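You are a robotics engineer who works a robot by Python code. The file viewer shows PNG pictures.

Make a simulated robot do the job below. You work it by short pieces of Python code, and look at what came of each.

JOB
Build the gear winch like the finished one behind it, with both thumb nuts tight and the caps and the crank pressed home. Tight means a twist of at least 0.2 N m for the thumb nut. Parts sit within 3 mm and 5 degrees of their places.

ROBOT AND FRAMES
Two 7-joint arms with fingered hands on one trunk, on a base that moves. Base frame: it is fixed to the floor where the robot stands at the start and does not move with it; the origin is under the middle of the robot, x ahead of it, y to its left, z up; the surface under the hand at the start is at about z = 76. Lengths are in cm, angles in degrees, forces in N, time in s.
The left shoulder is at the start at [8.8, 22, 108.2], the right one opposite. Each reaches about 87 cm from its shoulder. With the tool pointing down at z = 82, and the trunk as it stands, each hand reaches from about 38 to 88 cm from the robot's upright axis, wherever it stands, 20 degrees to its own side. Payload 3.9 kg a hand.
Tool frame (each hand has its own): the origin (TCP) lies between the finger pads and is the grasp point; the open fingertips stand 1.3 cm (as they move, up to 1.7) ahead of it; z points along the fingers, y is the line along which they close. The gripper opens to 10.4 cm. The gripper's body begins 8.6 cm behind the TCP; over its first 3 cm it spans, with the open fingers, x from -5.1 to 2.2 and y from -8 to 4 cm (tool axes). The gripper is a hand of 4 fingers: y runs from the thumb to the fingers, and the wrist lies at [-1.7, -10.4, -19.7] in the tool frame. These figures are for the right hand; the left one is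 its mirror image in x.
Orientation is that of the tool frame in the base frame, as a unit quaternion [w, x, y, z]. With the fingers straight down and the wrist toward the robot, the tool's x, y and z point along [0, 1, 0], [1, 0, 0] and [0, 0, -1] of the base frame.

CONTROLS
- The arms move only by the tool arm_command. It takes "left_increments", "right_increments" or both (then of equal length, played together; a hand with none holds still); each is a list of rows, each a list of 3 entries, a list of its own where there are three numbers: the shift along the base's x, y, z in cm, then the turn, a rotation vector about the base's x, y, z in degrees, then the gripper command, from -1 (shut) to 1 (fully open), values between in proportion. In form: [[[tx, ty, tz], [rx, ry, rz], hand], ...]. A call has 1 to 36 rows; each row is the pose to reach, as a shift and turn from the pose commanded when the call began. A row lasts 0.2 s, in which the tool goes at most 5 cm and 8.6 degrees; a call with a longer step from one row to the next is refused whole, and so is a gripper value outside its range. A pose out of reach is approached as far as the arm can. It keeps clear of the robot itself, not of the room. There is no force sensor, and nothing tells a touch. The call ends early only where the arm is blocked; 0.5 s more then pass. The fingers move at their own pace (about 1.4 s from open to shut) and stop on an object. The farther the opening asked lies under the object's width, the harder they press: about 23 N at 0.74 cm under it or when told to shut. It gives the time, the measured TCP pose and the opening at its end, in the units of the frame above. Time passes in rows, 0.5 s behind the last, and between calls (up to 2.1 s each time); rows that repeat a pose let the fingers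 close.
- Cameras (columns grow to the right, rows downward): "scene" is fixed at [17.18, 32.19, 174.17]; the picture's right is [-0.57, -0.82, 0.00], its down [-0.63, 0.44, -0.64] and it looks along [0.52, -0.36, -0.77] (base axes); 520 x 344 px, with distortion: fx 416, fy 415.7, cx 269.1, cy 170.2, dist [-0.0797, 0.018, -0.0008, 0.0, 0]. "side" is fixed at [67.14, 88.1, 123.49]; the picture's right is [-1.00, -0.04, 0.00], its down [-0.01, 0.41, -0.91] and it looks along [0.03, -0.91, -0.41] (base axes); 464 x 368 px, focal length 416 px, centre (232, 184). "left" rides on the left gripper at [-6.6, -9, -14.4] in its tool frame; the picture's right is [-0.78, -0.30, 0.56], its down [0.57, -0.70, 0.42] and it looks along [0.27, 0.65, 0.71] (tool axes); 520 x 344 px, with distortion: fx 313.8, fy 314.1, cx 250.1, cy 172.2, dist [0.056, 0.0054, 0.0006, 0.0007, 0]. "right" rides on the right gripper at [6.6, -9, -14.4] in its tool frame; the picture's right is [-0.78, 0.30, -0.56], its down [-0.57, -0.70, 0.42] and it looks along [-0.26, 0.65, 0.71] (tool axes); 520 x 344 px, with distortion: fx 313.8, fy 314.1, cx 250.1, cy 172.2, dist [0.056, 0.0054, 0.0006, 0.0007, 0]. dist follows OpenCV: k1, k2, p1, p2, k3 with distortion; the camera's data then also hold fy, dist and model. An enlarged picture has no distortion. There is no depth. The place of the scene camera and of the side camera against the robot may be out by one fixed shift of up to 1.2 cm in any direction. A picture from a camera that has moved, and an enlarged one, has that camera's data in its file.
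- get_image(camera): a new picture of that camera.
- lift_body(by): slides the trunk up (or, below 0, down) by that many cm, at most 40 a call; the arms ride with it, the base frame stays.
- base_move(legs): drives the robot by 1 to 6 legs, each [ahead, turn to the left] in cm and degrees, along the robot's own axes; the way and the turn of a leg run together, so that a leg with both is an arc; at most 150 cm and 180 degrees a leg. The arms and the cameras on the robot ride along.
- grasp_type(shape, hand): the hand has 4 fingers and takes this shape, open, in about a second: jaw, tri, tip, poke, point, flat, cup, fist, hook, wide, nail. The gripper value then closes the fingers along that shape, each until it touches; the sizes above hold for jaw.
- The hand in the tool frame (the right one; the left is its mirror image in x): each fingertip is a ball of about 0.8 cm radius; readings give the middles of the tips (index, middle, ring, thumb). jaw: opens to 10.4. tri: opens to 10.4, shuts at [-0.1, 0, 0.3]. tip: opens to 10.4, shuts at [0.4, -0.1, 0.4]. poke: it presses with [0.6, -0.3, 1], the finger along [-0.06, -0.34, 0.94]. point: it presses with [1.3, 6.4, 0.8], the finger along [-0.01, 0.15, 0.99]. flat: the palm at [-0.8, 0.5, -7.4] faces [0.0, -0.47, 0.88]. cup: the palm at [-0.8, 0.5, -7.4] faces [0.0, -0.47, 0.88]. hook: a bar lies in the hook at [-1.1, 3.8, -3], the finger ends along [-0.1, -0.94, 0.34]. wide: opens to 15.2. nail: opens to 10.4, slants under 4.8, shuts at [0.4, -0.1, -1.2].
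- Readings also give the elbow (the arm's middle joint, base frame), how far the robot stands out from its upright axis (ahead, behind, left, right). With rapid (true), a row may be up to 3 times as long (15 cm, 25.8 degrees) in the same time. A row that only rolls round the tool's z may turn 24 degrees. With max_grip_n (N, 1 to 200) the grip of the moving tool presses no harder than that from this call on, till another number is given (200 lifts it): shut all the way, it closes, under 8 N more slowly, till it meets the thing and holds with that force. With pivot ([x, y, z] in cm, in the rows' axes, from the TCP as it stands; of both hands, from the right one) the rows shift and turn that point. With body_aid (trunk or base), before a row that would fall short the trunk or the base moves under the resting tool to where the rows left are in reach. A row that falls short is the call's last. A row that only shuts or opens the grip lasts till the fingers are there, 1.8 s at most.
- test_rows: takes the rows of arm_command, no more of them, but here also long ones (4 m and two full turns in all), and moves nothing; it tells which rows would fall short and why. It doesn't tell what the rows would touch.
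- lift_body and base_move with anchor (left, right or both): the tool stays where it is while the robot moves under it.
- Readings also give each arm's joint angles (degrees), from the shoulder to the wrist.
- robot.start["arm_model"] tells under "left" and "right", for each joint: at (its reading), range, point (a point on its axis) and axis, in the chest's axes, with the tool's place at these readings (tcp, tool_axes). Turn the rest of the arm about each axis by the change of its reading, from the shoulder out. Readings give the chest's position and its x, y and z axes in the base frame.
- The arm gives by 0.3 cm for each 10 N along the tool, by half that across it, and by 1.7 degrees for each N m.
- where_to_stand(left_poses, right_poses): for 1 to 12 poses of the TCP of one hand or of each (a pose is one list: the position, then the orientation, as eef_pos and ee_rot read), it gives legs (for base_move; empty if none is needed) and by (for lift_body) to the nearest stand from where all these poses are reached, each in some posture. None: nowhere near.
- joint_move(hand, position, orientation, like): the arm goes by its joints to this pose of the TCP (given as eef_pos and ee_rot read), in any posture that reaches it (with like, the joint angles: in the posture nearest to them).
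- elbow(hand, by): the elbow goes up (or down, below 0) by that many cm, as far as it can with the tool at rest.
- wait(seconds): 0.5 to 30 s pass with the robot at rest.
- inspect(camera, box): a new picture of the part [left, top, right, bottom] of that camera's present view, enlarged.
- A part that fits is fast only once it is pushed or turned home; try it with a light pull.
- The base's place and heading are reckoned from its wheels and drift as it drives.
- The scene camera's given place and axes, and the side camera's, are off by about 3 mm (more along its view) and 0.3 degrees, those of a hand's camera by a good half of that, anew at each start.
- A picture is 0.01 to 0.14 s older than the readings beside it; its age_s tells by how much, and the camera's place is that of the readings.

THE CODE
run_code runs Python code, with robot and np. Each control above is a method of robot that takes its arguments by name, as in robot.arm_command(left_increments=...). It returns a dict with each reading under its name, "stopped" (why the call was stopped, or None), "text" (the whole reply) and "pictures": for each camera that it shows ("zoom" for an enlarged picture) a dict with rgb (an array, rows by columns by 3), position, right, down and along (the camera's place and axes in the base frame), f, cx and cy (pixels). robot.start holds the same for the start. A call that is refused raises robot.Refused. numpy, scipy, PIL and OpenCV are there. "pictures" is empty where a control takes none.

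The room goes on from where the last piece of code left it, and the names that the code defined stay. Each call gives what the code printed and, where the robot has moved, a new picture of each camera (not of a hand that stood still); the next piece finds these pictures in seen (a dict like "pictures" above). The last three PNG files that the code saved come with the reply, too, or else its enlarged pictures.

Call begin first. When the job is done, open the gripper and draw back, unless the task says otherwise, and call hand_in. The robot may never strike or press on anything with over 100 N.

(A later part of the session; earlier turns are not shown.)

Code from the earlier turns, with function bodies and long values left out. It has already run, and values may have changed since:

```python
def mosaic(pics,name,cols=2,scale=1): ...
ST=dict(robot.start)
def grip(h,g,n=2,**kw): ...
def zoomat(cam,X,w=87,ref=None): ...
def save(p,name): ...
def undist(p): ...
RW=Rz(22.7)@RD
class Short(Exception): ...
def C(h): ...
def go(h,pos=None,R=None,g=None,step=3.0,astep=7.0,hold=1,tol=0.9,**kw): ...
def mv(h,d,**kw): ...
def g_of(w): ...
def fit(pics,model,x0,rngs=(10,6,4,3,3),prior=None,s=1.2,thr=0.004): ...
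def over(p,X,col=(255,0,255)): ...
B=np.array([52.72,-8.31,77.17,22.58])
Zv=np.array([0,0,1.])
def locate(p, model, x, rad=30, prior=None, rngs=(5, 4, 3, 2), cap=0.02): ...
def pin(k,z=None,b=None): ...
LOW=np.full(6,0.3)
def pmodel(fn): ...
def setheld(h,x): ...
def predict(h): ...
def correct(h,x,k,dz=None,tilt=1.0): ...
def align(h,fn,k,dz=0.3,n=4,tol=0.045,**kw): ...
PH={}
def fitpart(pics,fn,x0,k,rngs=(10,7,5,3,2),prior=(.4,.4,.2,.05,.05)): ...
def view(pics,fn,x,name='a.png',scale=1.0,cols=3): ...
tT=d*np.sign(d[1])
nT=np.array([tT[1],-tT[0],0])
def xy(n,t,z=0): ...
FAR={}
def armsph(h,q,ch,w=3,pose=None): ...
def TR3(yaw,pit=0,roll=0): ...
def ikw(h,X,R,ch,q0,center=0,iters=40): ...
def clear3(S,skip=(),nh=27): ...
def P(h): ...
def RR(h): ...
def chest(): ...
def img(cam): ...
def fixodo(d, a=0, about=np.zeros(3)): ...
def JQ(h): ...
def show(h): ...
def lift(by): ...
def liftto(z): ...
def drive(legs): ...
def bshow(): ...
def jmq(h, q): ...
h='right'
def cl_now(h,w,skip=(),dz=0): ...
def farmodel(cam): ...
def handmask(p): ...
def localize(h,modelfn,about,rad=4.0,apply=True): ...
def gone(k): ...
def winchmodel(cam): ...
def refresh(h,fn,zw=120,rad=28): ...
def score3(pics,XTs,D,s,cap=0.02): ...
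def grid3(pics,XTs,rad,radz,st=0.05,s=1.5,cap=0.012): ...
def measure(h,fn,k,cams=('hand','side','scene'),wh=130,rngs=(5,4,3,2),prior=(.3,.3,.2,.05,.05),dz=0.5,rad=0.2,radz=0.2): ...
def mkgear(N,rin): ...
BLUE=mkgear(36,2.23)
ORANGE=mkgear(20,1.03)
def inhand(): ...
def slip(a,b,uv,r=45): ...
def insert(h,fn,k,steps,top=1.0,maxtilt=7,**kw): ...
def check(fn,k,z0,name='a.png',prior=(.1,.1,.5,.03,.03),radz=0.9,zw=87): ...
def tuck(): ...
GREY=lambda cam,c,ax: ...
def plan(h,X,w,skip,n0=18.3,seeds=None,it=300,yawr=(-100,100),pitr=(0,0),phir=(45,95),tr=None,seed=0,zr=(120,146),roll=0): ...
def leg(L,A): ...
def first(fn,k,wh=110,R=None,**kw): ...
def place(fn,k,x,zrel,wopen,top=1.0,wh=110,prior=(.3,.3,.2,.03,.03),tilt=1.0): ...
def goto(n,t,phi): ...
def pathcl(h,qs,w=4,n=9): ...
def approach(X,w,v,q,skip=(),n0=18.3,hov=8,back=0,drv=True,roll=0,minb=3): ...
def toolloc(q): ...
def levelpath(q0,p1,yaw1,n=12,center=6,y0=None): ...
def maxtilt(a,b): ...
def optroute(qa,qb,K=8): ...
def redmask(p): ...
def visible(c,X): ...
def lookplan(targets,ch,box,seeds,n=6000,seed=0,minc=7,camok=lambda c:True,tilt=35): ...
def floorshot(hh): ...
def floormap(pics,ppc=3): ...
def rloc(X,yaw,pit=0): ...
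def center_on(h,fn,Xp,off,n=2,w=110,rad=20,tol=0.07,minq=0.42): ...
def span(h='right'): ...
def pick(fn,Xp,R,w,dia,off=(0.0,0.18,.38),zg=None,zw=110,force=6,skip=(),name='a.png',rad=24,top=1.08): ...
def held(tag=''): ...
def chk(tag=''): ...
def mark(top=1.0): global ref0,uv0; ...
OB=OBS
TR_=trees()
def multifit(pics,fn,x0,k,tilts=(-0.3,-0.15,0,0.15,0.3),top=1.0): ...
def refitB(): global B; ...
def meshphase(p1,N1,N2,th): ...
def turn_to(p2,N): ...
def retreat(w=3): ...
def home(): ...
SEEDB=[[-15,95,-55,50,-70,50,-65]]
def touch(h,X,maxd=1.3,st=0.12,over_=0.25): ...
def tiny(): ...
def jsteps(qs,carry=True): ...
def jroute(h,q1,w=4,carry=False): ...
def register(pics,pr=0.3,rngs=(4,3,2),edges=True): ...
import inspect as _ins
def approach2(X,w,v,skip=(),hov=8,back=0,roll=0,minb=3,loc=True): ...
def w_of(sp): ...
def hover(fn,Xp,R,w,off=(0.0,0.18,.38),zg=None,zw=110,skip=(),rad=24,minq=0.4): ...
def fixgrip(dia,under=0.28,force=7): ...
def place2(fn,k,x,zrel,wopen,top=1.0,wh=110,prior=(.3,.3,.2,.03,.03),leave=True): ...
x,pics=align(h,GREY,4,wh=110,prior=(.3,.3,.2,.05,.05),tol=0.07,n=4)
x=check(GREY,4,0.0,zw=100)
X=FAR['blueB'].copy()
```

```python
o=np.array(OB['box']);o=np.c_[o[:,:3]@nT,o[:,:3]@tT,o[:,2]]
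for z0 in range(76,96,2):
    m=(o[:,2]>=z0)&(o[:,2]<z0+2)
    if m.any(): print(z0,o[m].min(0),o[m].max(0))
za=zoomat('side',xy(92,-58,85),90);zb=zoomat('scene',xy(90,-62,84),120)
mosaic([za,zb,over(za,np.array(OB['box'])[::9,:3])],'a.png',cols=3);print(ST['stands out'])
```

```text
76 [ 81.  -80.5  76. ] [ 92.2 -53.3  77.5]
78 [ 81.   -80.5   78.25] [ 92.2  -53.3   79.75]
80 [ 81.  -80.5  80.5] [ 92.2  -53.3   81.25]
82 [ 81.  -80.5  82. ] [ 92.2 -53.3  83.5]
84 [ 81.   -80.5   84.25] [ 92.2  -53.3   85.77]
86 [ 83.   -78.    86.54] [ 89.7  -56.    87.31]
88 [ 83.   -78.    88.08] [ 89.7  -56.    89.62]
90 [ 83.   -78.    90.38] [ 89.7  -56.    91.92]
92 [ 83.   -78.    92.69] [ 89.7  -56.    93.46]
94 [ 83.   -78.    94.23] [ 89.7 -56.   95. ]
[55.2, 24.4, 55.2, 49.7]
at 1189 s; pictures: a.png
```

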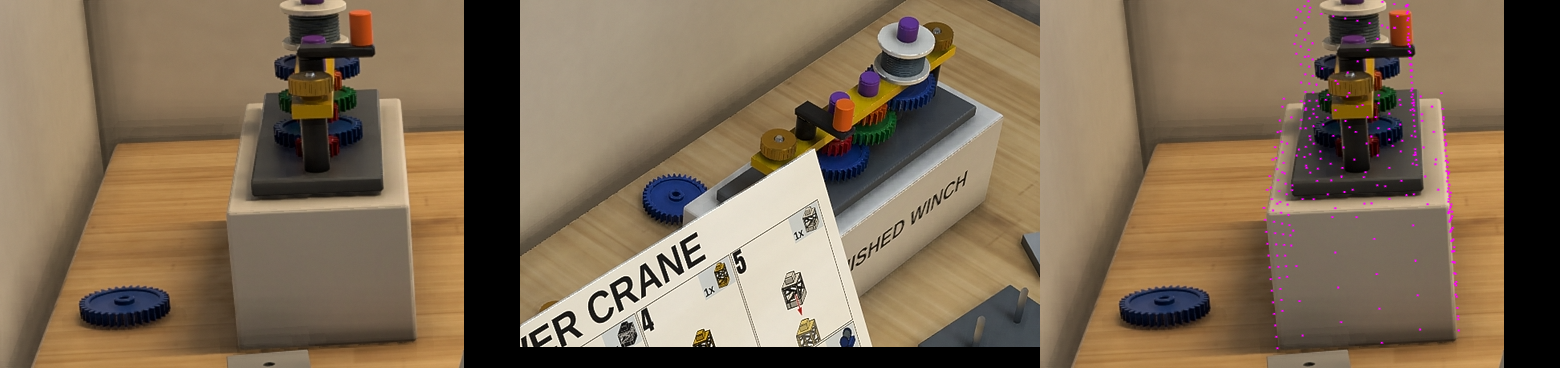

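View /workdir/runs/start0/ref1.png

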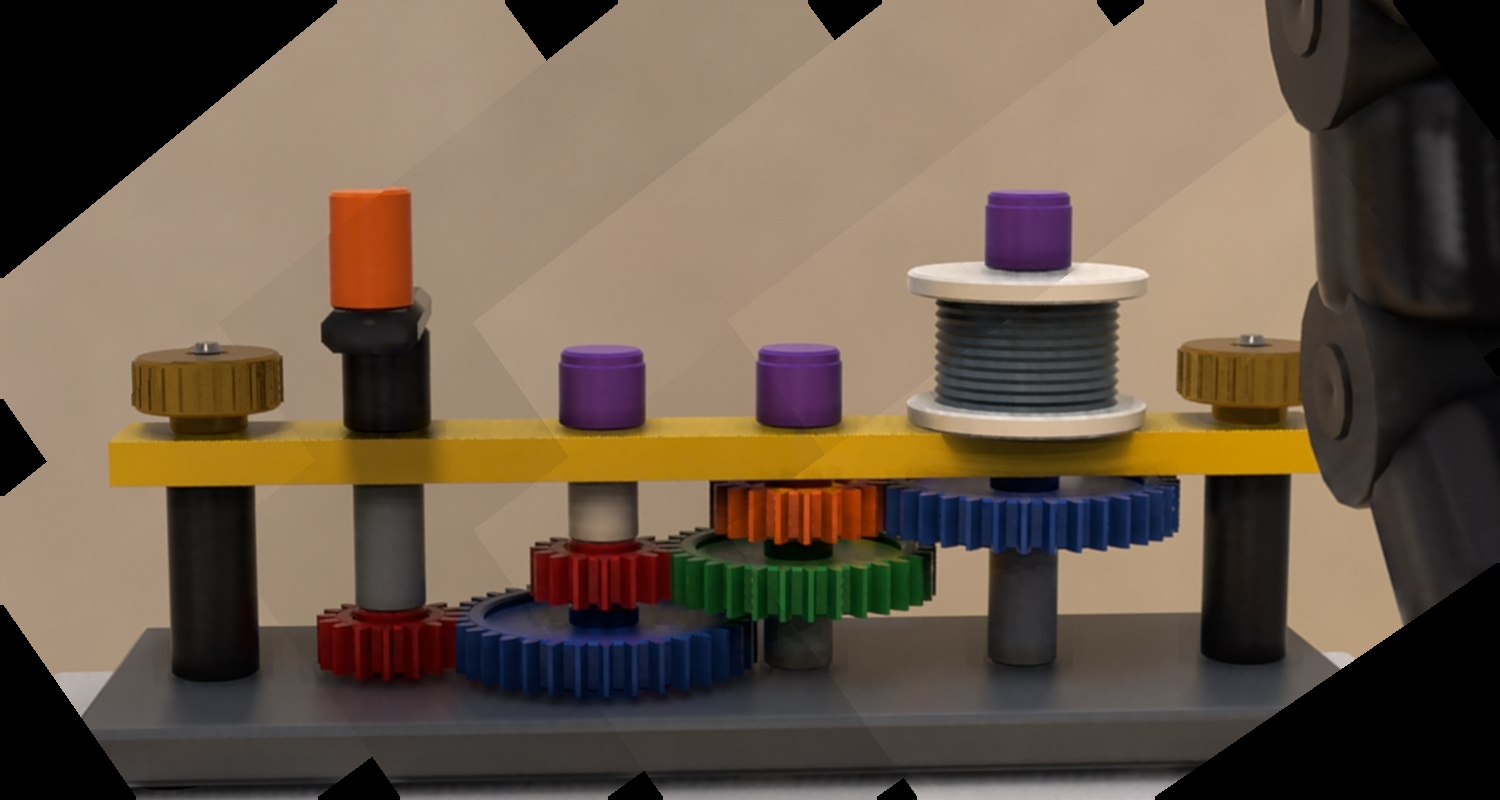

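```python
from scipy.spatial import cKDTree
def blk(n0,n1,t0,t1,z0,z1,s=0.8):
    g=np.array(np.meshgrid(np.linspace(n0,n1,max(2,int((n1-n0)/s)+1)),np.linspace(t0,t1,max(2,int((t1-t0)/s)+1)),np.linspace(z0,z1,max(2,int((z1-z0)/s)+1)))).reshape(3,-1).T
    return g[:,:1]*nT+g[:,1:2]*tT+g[:,2:]*Zv
def corners(n0,n1,t0,t1,z0,z1):
    L=[]
    for n in(n0,n1):
        for t in(t0,t1): L+= [xy(n,t,z) for z in np.linspace(z0,z1,8)]
    for z in(z0,z1):
        for n in(n0,n1): L+=[xy(n,t,z) for t in np.linspace(t0,t1,20)]
        for t in(t0,t1): L+=[xy(n,t,z) for n in np.linspace(n0,n1,10)]
    return np.array(L)
BL=[(81,92.2,-80.5,-53.3,76,85.0),(82.3,90.7,-79.5,-54.5,85,86),(83.3,89.7,-76,-59,86,89.6),(84.8,88.2,-78.5,-55.8,86,92.2),(82.3,87.6,-62,-59.3,91,94.6),(84.1,88.9,-75,-69.8,90,95)]
Cn=np.vstack([corners(*b) for b in BL[1:]]);mosaic([over(za,Cn),over(zb,Cn)],'a.png',cols=2,scale=1.5)
OB['box']=np.vstack([blk(*b) for b in BL]);TR_['box']=cKDTree(OB['box'])
for pit in ((0,0),(-5,5)):
  for sd in (0,1):
    r_=plan(h,X,6.8,('blueB',),seeds=SEEDB,it=500,phir=(60,95),tr=(-66,-35),pitr=pit,yawr=(-100,-20),seed=sd);print(r_)
```

```text
[(np.float64(2.9), array([-44.9,  69.7, 123.4, -68.6,   0. ]), array([ -4.,  88., -56.,  43., -87.,  51., -77.]), (1.1, 3.1, 'box', 2.9))]
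[(np.float64(2.9), array([-56.9,  69.8, 125.9, -67.6,   0. ]), array([  14.,   79.,  -58.,   38., -102.,   61.,  -70.]), (1.3, 3.1, 'box', 2.9))]
[(np.float64(3.2), array([-45.3,  62.9, 125.2, -66.2,  -4.7]), array([   3.,   80.,  -45.,   38., -100.,   55.,  -83.]), (1.0, 3.4, 'box', 3.3))]
[(np.float64(3.0), array([-63.8,  66.3, 123.9, -69.1,  -0.7]), array([  32.,   73.,  -68.,   35., -105.,   69.,  -68.]), (0.9, 3.1, 'box', 3.0))]
at 1189 s; pictures: a.png
```

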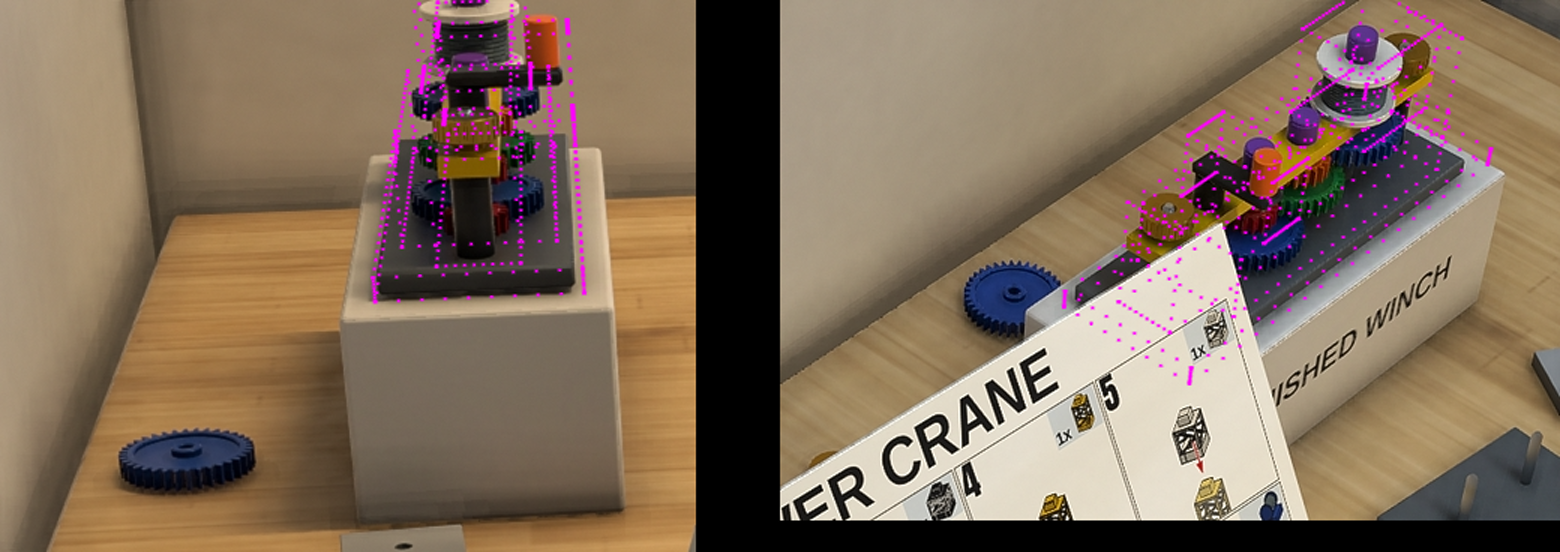

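```python
r_=plan(h,X,6.8,('blueB',),seeds=SEEDB,it=400,phir=(72,84),tr=(-54,-48),yawr=(-66.5,-65.5),zr=(120,126));print(r_)
s_,v,q,_=r_[0]
def approach1(X,w,v,q,n0=18.3,hov=8,back=0,drv=True,roll=0):
    R=TR3(v[3],v[4],roll)
    if drv:
        if chest()[0][2]<133: liftto(135)
        goto(n0,v[0],v[1])
    liftto(min(148,v[2]+27));dzc=chest()[0][2]-v[2]
    Xh=np.array(X,float)+[0,0,hov+dzc]-nT*back;Xt=Xh.copy();Xt[2]=max(Xh[2],114);Xt-=nT*max(0,Xt@nT-92)
    q1,e=ikw(h,Xh,R,chest(),q);q1,e=ikw(h,Xt,R,chest(),q1);print('top',q1.round(0),round(e,2))
    if e>0.2: raise Short('ik')
    grip(h,g_of(w),1);jroute(h,q1);show(h)
    p=undist(img(h));return over(p,farmodel(p['position'])[0])
tuck();o=approach1(X,3.0,v,q);save(o,'a.png')
```

```text
[(np.float64(2.8), array([-50.7,  80.6, 123.6, -66. ,   0. ]), array([-18.,  89., -56.,  44., -74.,  45., -78.]), (1.6, 3.1, 'box', 2.8))]
base nt [17.71  0.12] phi 86.3 chest z 134.9
base nt [ 18.03 -49.37] phi 80.9 chest z 135.0
top [-42. 128. -65.  87. -35.  23. -86.] 0.0
right [101.73 -42.66 114.01] nt [ 92.   -60.87] open 2.95 J [-40, 127, -66, 86, -36, 24, -85]
at 1218 s; pictures: scene, right, left, side, a.png
```

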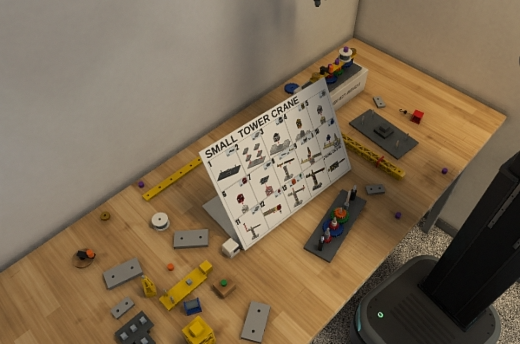

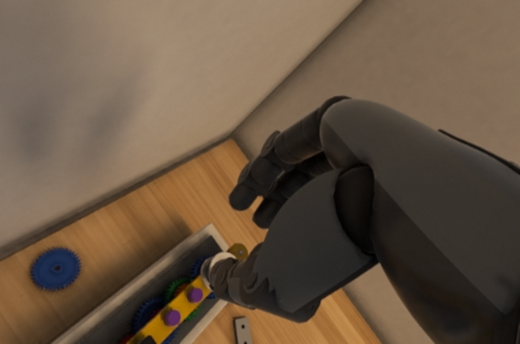

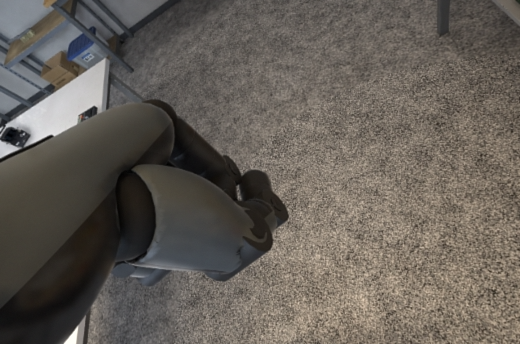

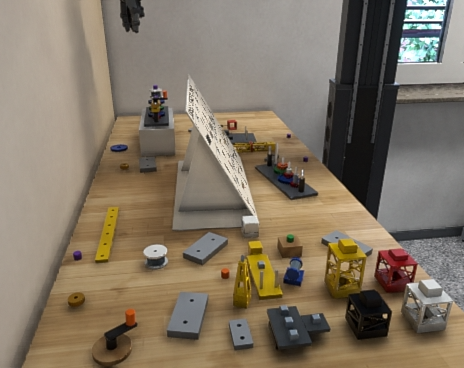

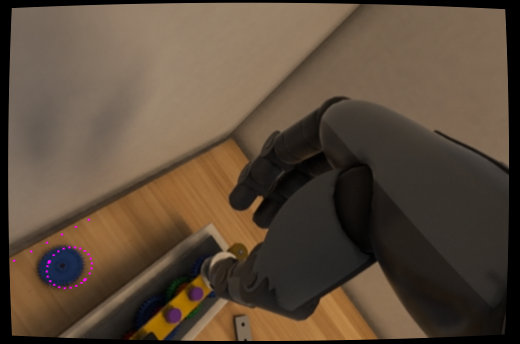

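```python
def fixby(fn,Xw,w=110,rad=60,dz=0.5):
    Xw=np.array(Xw,float);z=zoomat(h,Xw+[0,0,dz],w);x,q=locate(z,lambda x,p:fn(p['position'],np.array([x[0],x[1],Xw[2]]),Zv),Xw[:2],rad)
    d=np.r_[x-Xw[:2],0];print(' shift',d,q);o=over(z,fn(z['position'],np.r_[x,Xw[2]],Zv)[0]);fixodo(d,0,np.r_[Xw[:2],0]);return o
o1=fixby(BLUE,FAR['blueB'],110,70);bshow();show(h)
p=undist(img(h));o2=over(p,np.vstack([farmodel(p['position'])[0],corners(*BL[0]),np.array([xy(104.4,t,76) for t in np.arange(-100,-40,2)])]))
mosaic([o1,o2],'a.png',cols=2)
R_=TR3(v[3],v[4]);dzc=chest()[0][2]-v[2];q1,e=ikw(h,X+[0,0,8+dzc]-nT*0.7,R_,chest(),JQ(h));print(q1,e)
for d in np.linspace(0,dzc,6):
    c,Rc=chest();print(round(d,1),clear3(armsph(h,q1,(c-[0,0,d],Rc),3.0),('blueB',)))
```

```text
 shift [0.5  0.86 0.  ] [83]
base nt [ 17.39 -50.13] phi 80.9 chest z 148.0
right [101.24 -43.52 114.01] nt [ 91.35 -61.62] open 2.95 J [-40, 127, -66, 86, -36, 24, -85]
[-38.19 104.71 -47.44  56.28 -58.04  41.79 -81.63] 0.0007694055109310747
0.0 (2.3, 17.3, 'box', 99.0)
4.9 (2.3, 13.6, 'box', 20.5)
9.8 (2.3, 10.8, 'box', 15.9)
14.6 (2.3, 9.0, 'box', 11.7)
19.5 (2.3, 6.8, 'box', 7.9)
24.4 (2.3, 4.7, 'box', 5.5)
at 1218 s; pictures: a.png
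```

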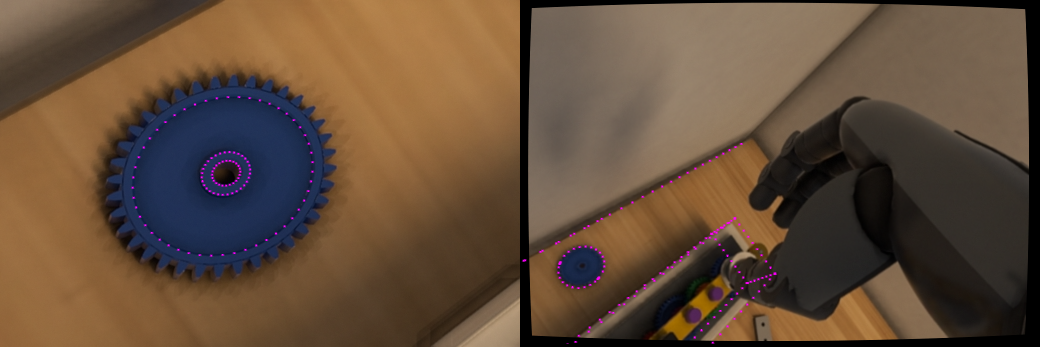

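```python
go(h,X+[0,0,8+dzc]-nT*0.8,R_,step=2);show(h)
cs=[cl_now(h,3.0,('blueB',),-d) for d in np.linspace(0,dzc,6)];print(cs)
if min(c[0] for c in cs)>1.9 and min(c[3] for c in cs)>4:
    lift(-dzc);show(h);o1=fixby(BLUE,FAR['blueB'],200,50)
    S=armsph(h,JQ(h),chest(),3.0,pose=(P(h),RR(h)))
    zs=zoomat('side',P(h)+[0,0,5]-nT*3,130);mosaic([o1,over(zs,S[:,:3])],'a.png',cols=2,scale=1.4)
```

```text
right [108.54 -41.34 109.81] nt [ 98.94 -60.84] open 2.95 J [-37, 104, -49, 56, -58, 42, -82]
[(2.1, 17.4, 'box', 99.0), (2.1, 13.6, 'box', 20.5), (2.1, 10.8, 'box', 16.0), (2.1, 9.0, 'box', 11.7), (2.1, 6.8, 'box', 8.0), (2.1, 4.7, 'box', 5.6)]
right [108.45 -41.29  85.36] nt [ 98.86 -60.77] open 2.95 J [-36, 104, -50, 56, -58, 42, -82]
 shift [-0.11 -0.07  0.  ] [99]
at 1223 s; pictures: scene, right, left, side, a.png
```

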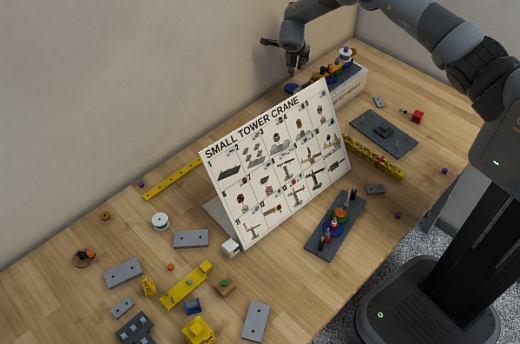

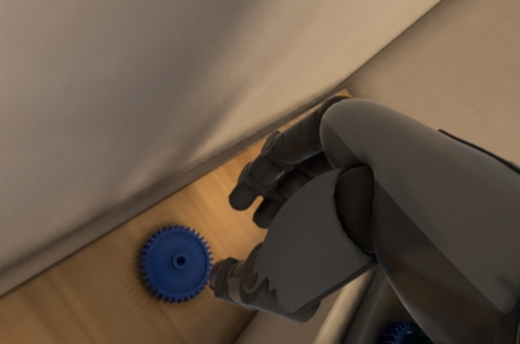

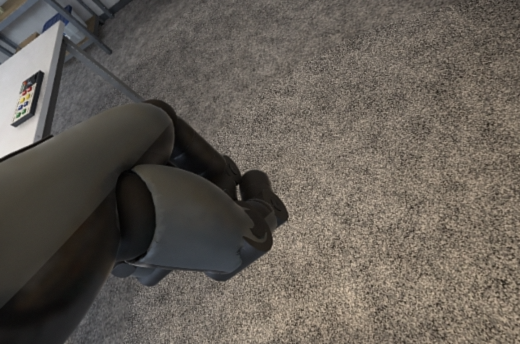

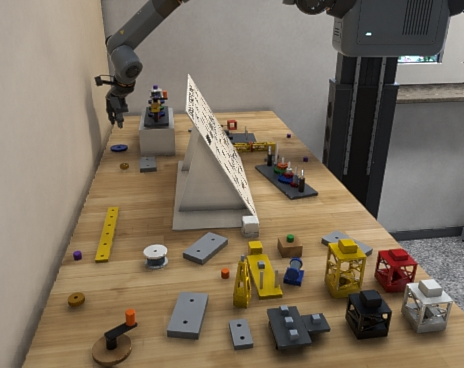

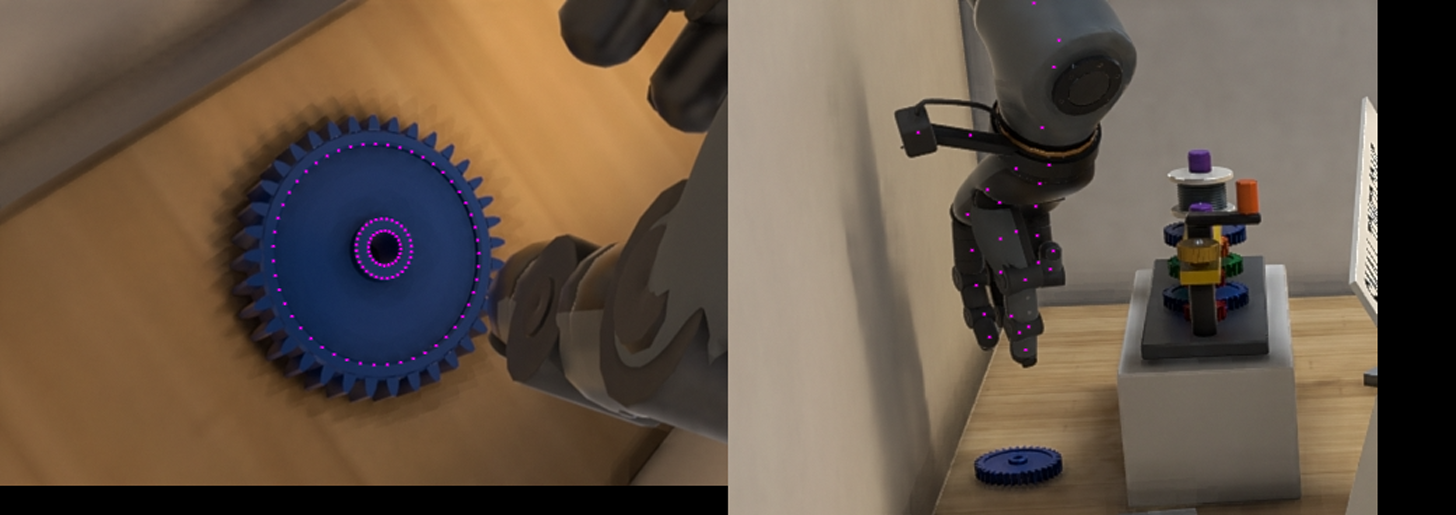

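```python
cal=[]
for w_ in (4.2,5.0,5.6,6.8):
    grip(h,g_of(w_),4);cal.append((w_,span(),ST['right_opening']))
print(cal)
Xp,os_=hover(BLUE,FAR['blueB'],R_,6.8,zg=77.8,skip=('blueB',),zw=190)
zs=zoomat('side',P(h)+[0,0,7]-nT*3,130)
mosaic(os_+[zs],'a.png',cols=3);print(P(h),Xp)
```

```text
[(4.2, 5.89, 4.07), (5.0, 6.54, 4.86), (5.6, 7.36, 5.43), (6.8, 8.37, 6.74)]
 seen [0.04 0.1 ] [86]
 clear (1.5, 3.2, 'box', 3.0)
 part [109.1  -41.42] [62] off [-0.32  0.21]
 part [109.03 -41.28] [63] off [ 0.02 -0.15]
 part [109.08 -41.46] [65] off [-0.05  0.13]
[109.05 -41.03  77.56] [109.08 -41.46  76.  ]
at 1234 s; pictures: scene, right, side, a.png
```

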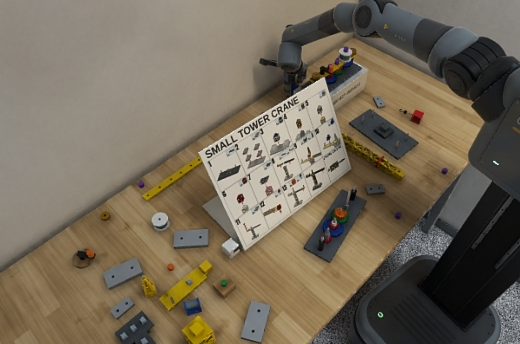

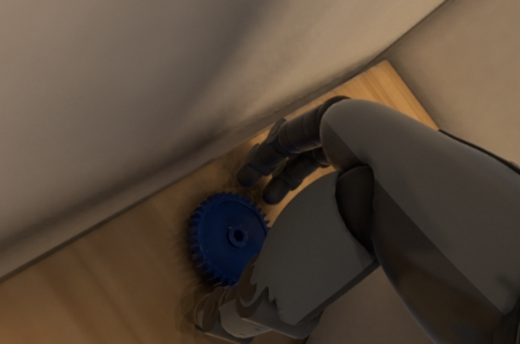

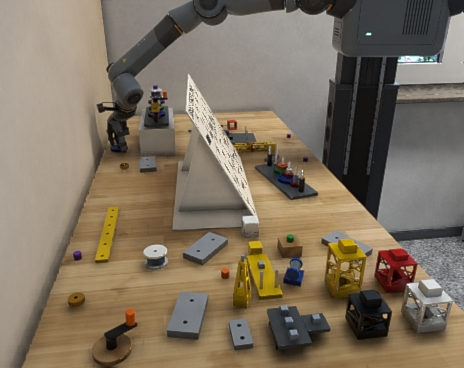

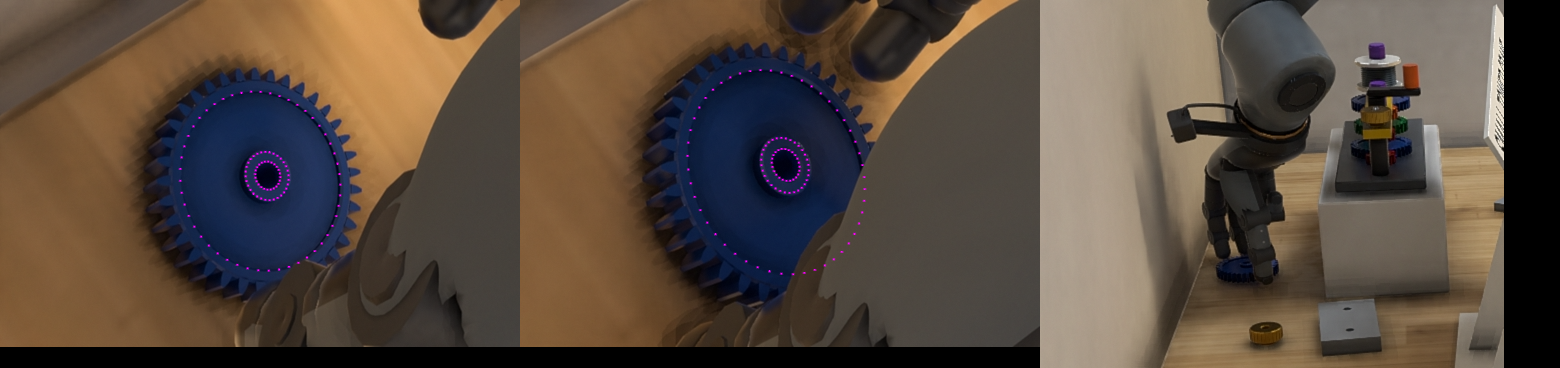

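```python
def w_of(sp): return float(np.interp(sp,[1.38,1.8,2.35,2.93,3.59,4.51,5.85,8.37,12],[0,0.45,0.9,1.4,2.0,2.8,4.2,6.8,10.4]))
zc=touch(h,Xp+Zv*1.08,maxd=1.1,st=0.11,over_=0.22);mv(h,[0,0,zc-0.08-C(h)[2]]);zb=C(h)[2]-1.2;print(zc,P(h))
grip(h,g_of(6.0),2,max_grip_n=7);print(span());grip(h,g_of(5.0),5,max_grip_n=7);s0=span();print(s0,ST['right_fingertips'])
setheld(h,np.r_[Xp[:2],zb,0,0]);z1=zoomat(h,Xp+[0,0,.8],190)
mv(h,[0,0,2.0],step=0.6);print(' span',s0,span(),ST['right_fingertips'])
z2=zoomat(h,predict(h)[:3]+[0,0,.8],190);o2=over(z2,BLUE(z2['position'],predict(h)[:3],Zv)[0])
mosaic([z1,o2,zoomat('side',P(h),45)],'a.png',cols=3)
```

```text
touch lag [-0.24 -0.1   0.01 -0.09 -0.08  0.    0.15  0.24] img [0.   0.04 0.12 0.11 0.21 0.12 0.31 0.43] read 77.27
77.37405027689861 [108.86 -41.15  77.22]
7.58
6.54 [[0.97, 3.18, 0.45], [-1.15, 3.25, 0.38], [-2.99, -0.73, -5.68], [-0.09, -3.33, 0.29]]
 span 6.54 6.54 [[0.97, 3.18, 0.45], [-1.15, 3.25, 0.38], [-2.97, -0.73, -5.48], [-0.09, -3.33, 0.29]]
at 1243 s; pictures: scene, right, side, a.png
```

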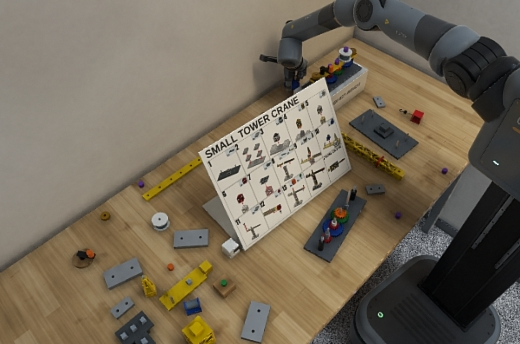

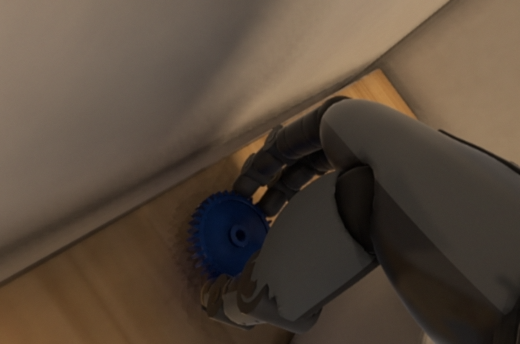

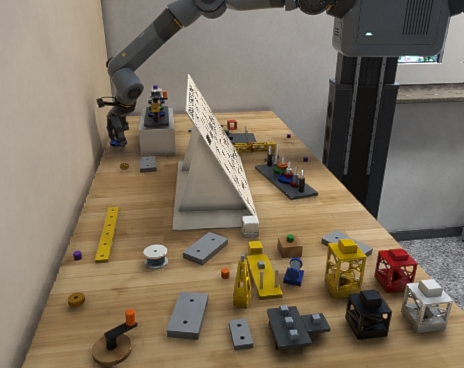

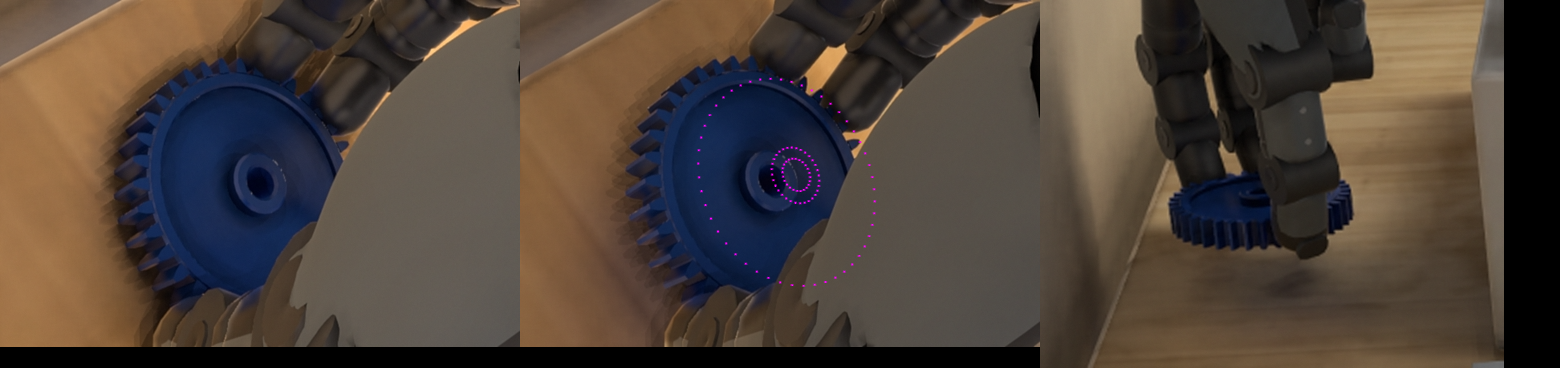

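```python
mv(h,[0,0,-1.95],step=0.6,hold=2);print(P(h),span(),ST['right_opening'])
z0=zoomat(h,Xp+[0,0,.8],190)
grip(h,g_of(4.65),4,max_grip_n=7);print(span(),ST['right_opening'],ST['right_fingertips'])
z1=zoomat(h,Xp+[0,0,.8],190)
mv(h,[0,0,2.0],step=0.6);print(' span',span(),ST['right_opening'],ST['right_fingertips'])
z2=zoomat(h,predict(h)[:3]+[0,0,.8],190)
mosaic([z0,z1,z2,zoomat('side',P(h),45)],'a.png',cols=2)
```

```text
[108.95 -41.13  77.37] 6.54 4.9
6.49 4.67 [[1.01, 3.12, 0.52], [-1.12, 3.19, 0.39], [-3.1, -0.69, -5.88], [-0.09, -3.33, 0.29]]
 span 6.43 4.67 [[1.01, 3.12, 0.52], [-1.12, 3.19, 0.39], [-3.01, -0.72, -5.7], [0.01, -3.27, 0.32]]
at 1247 s; pictures: scene, side, a.png
```

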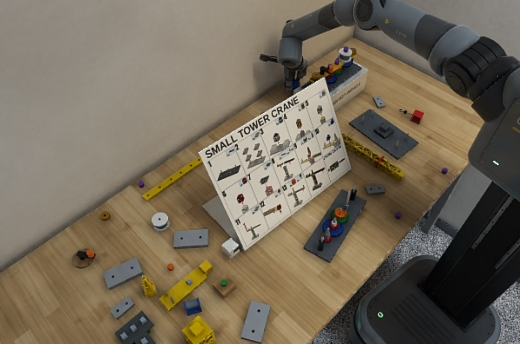

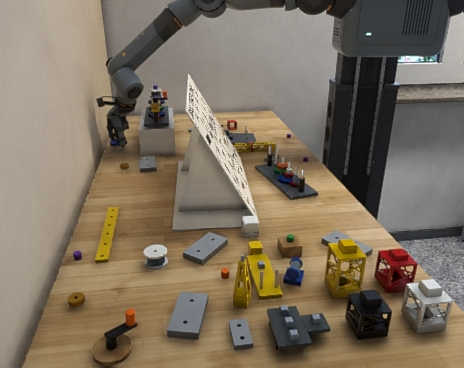

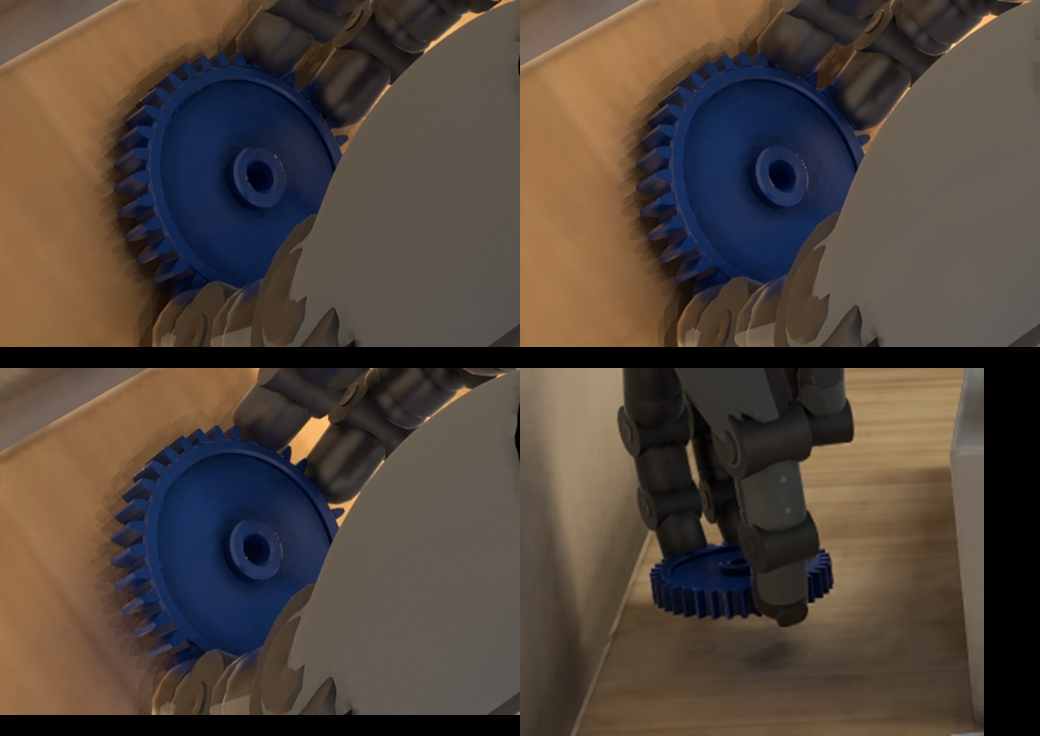

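```python
refresh(h,BLUE,zw=190,rad=40);mark(1.08);gone('blueB')
mv(h,np.array([0,0,6])-nT*0.7,step=1.0);chk('up');print(cl_now(h,5))
retreat(5);print(ST['right_fingertips'])
z2=zoomat(h,predict(h)[:3]+[0,0,.8],190);save(over(z2,BLUE(z2['position'],predict(h)[:3],Zv)[0]),'a.png')
```

```text
in hand moved [-0.07  0.32] [59]
 ok up (0, 0, 0.95) 6.43;(2.7, 3.8, 'box', 5.1)
ascent 2.7 4.2 5.4
 ok lift (0, 0, 0.9) 6.43; ok j0 (-1, 0, 0.84) 6.43; ok j1 (0, -3, 0.72) 6.42; ok j2 (-1, 1, 0.67) 6.42; ok j3 (0, 0, 0.76) 6.42; ok j4 (-2, 1, 0.74) 6.42; ok j5 (1, 1, 0.73) 6.42; ok j6 (-1, 1, 0.72) 6.33; ok j7 (-1, 3, 0.74) 6.46;[[0.97, 3.11, 0.38], [-1.06, 3.01, 0.4], [-3.0, -0.69, -5.51], [-0.04, -3.4, 0.27]]
at 1269 s; pictures: scene, right, left, side, a.png
```

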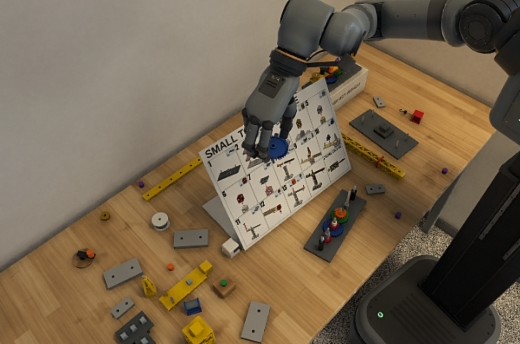

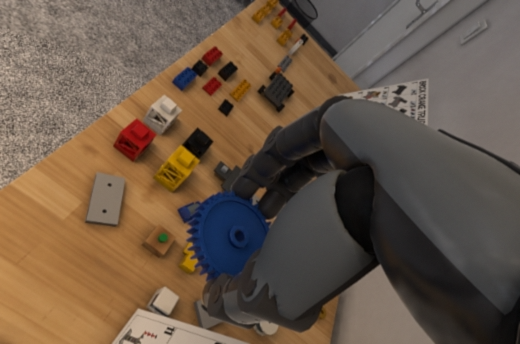

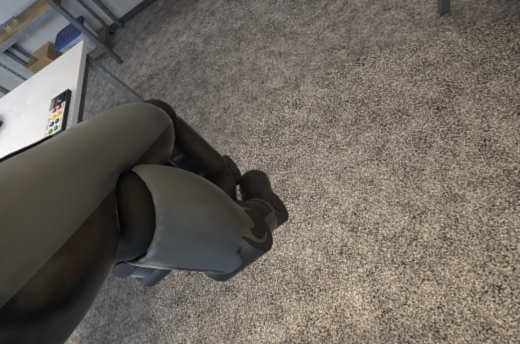

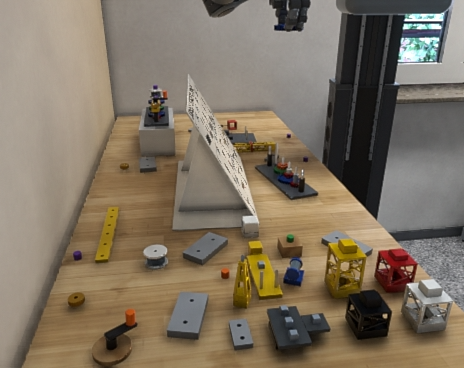

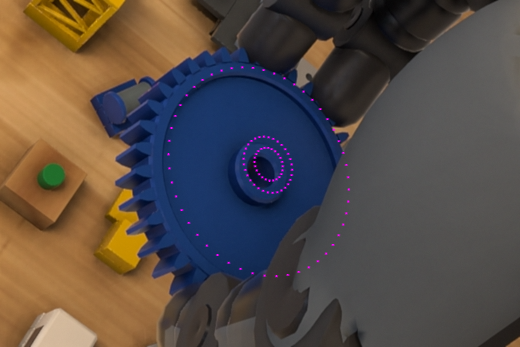

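```python
o=home()
x,pics=first(BLUE,4,wh=190,R=RW,prior=(.4,.4,.3,.05,.05));print(span(),PH)
```

```text
base nt [18.47 -0.07] phi 2.6 chest z 135.1
base nt [0.62 0.02] phi -10.8 chest z 135.2
 ok home (7, -1, 0.68) 6.4; loc [ 0.48 -0.89 -0.53] ratio 1.22 [396]
base nt [0.08 0.51] phi -10.2 chest z 129.1
 loc [-0.2  -0.23 -0.09] ratio 1.31 [325]
 ok  (8, -1, 0.67) 6.4; reg [ 0.25 -0.02 -0.24] [86, 222]
part-pin [-0.31  0.02  0.56] tilt [-0.1 -0.7] inl [93, 142, 204] phase 4.8 (1.19)
6.4 {'last': np.float64(4.772035066817733), 'A2_0': np.float64(5.653583957768171), 'A2_1': np.float64(14.158890153771068), 'A3_1': np.float64(5.266938056807592), 'A3_2': np.float64(14.093168136912384)}
at 1289 s; pictures: scene, right, left, side, a.png
```

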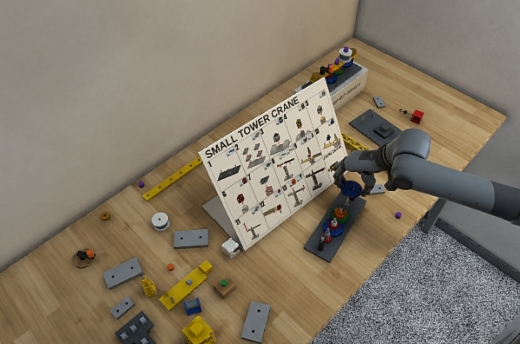

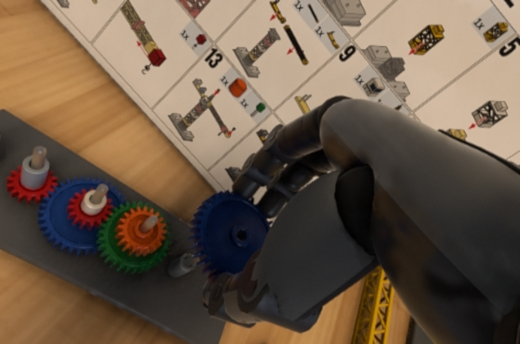

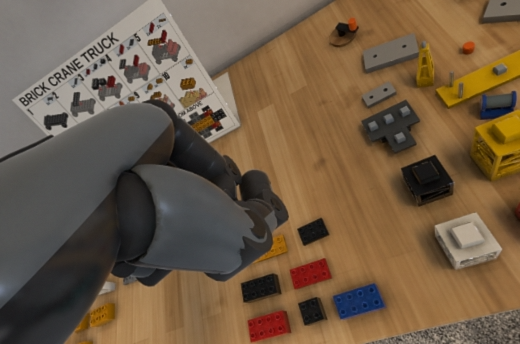

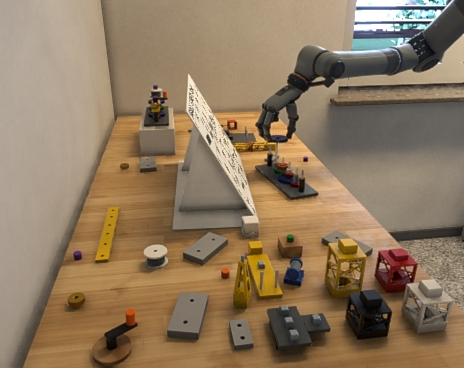

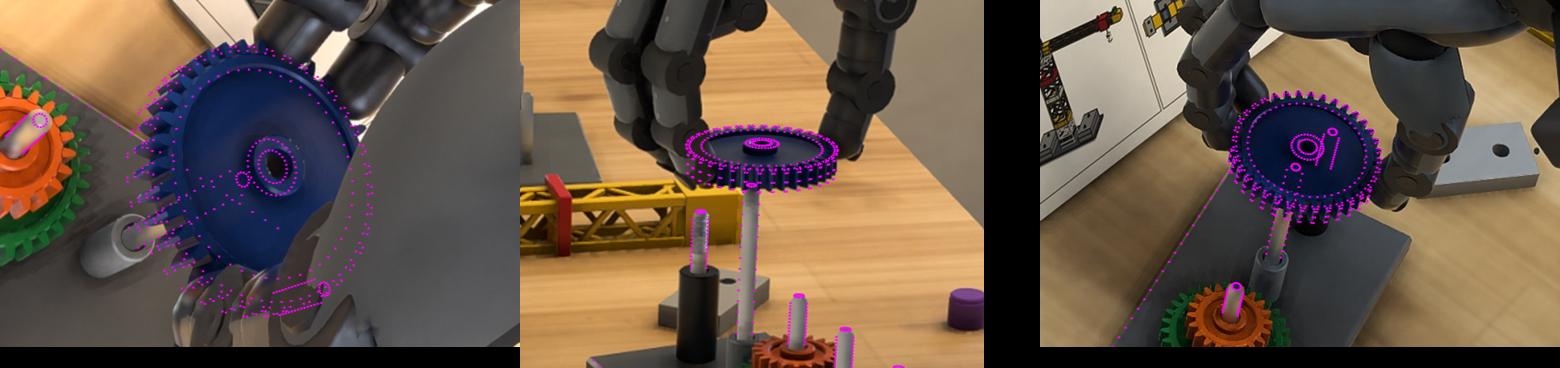

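```python
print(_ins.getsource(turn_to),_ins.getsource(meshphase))
last=PH['last']
xo=check(ORANGE,3,2.4,name='b.png',zw=110);pho=PH['last'];PH['last']=last;print(pho)
want=meshphase(pho,20,36,B[3]-90);print(want)
correct(h,x,4,0.55);x,pics=measure(h,BLUE,4,wh=190,prior=(.3,.3,.2,.03,.03));view(pics,BLUE,x)
```

```text
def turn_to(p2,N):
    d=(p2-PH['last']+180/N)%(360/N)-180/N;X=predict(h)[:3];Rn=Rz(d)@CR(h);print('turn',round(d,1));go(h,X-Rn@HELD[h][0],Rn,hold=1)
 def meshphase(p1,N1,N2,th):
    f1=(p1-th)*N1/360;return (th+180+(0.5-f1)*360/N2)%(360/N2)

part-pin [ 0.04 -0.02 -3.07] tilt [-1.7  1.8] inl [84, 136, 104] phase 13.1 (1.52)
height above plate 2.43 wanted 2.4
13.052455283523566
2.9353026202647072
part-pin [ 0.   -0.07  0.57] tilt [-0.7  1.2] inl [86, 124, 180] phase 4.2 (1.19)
at 1290 s; pictures: scene, right, side, b.png, a.png
```

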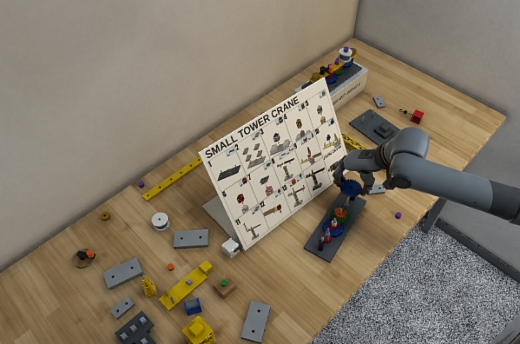

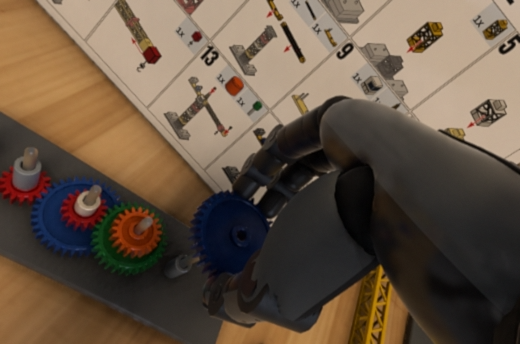

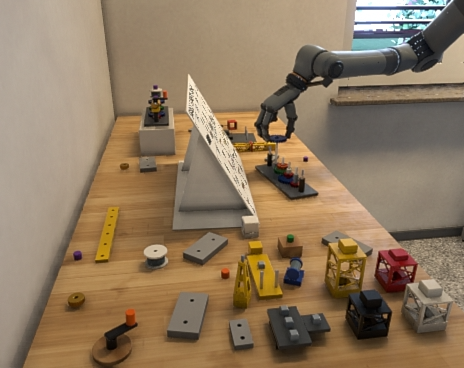

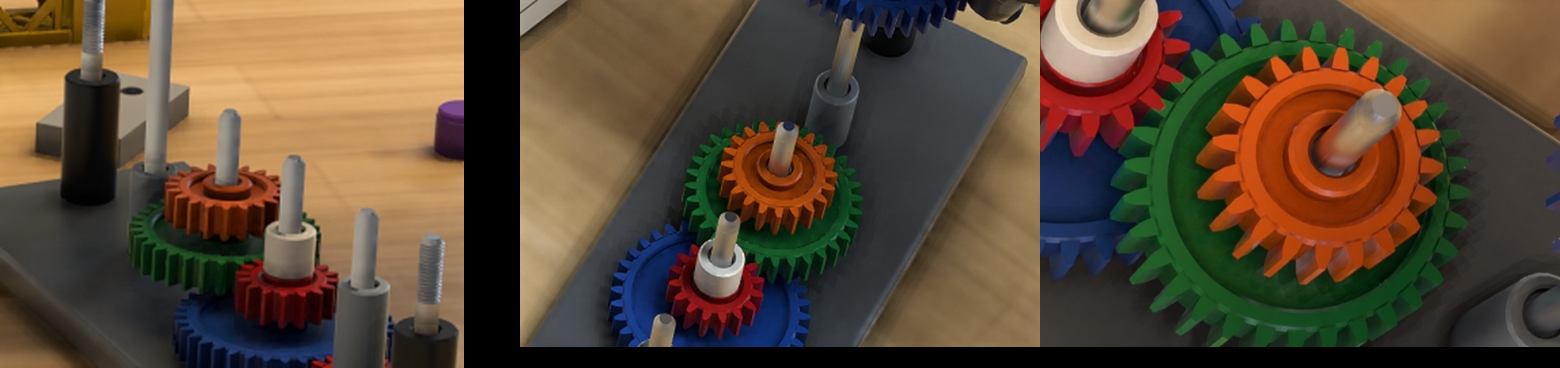

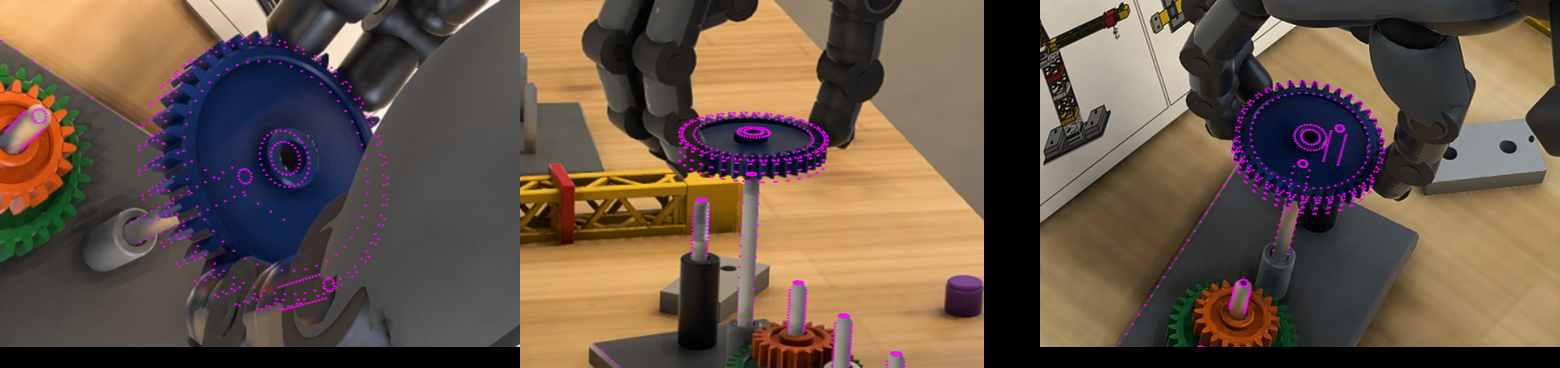

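```python
best=[]
for dz_ in (0.12,0.2,0.3):
  for dy_ in (-0.15,0,0.15):
    x0=x.copy();x0[2]+=dz_;x0[1]+=dy_
    xx,q_=fit(pics,pmodel(BLUE),x0,rngs=(5,4,3,2),prior=(.3,.3,.2,.03,.03));best.append((sum(q_),xx));print(dz_,dy_,xx[:3]-pin(4),np.degrees(xx[3:]).round(1),q_)
xx=max(best,key=lambda b:b[0])[1];xx=fitpart(pics,BLUE,xx,4,(3,2),(.3,.3,.2,.03,.03));view(pics,BLUE,xx)
```

```text
0.12 -0.15 [ 0.02 -0.14  0.77] [-1.1  2.2] [53, 41, 52]
0.12 0 [ 0.01 -0.08  0.59] [ 0.4 -0.6] [27, 65, 73]
0.12 0.15 [-0.    0.11  0.64] [-0.1 -0.1] [47, 60, 42]
0.2 -0.15 [ 0.02 -0.13  0.76] [-0.3  1.7] [51, 44, 49]
0.2 0 [ 0.02 -0.13  0.77] [-0.9  2. ] [55, 39, 54]
0.2 0.15 [-0.1   0.08  0.82] [-0.1  1.1] [32, 45, 66]
0.3 -0.15 [-0.17 -0.07  0.99] [ 3.1 -1.6] [57, 40, 35]
0.3 0 [ 0.04 -0.01  0.79] [-2.3 -4.4] [54, 44, 43]
0.3 0.15 [-0.05  0.12  0.85] [ 0.2 -1.5] [32, 45, 74]
part-pin [ 0.05 -0.09  0.59] tilt [ 1.6 -1.5] inl [98, 188, 239] phase 3.4 (1.23)
at 1290 s; pictures: a.png
```

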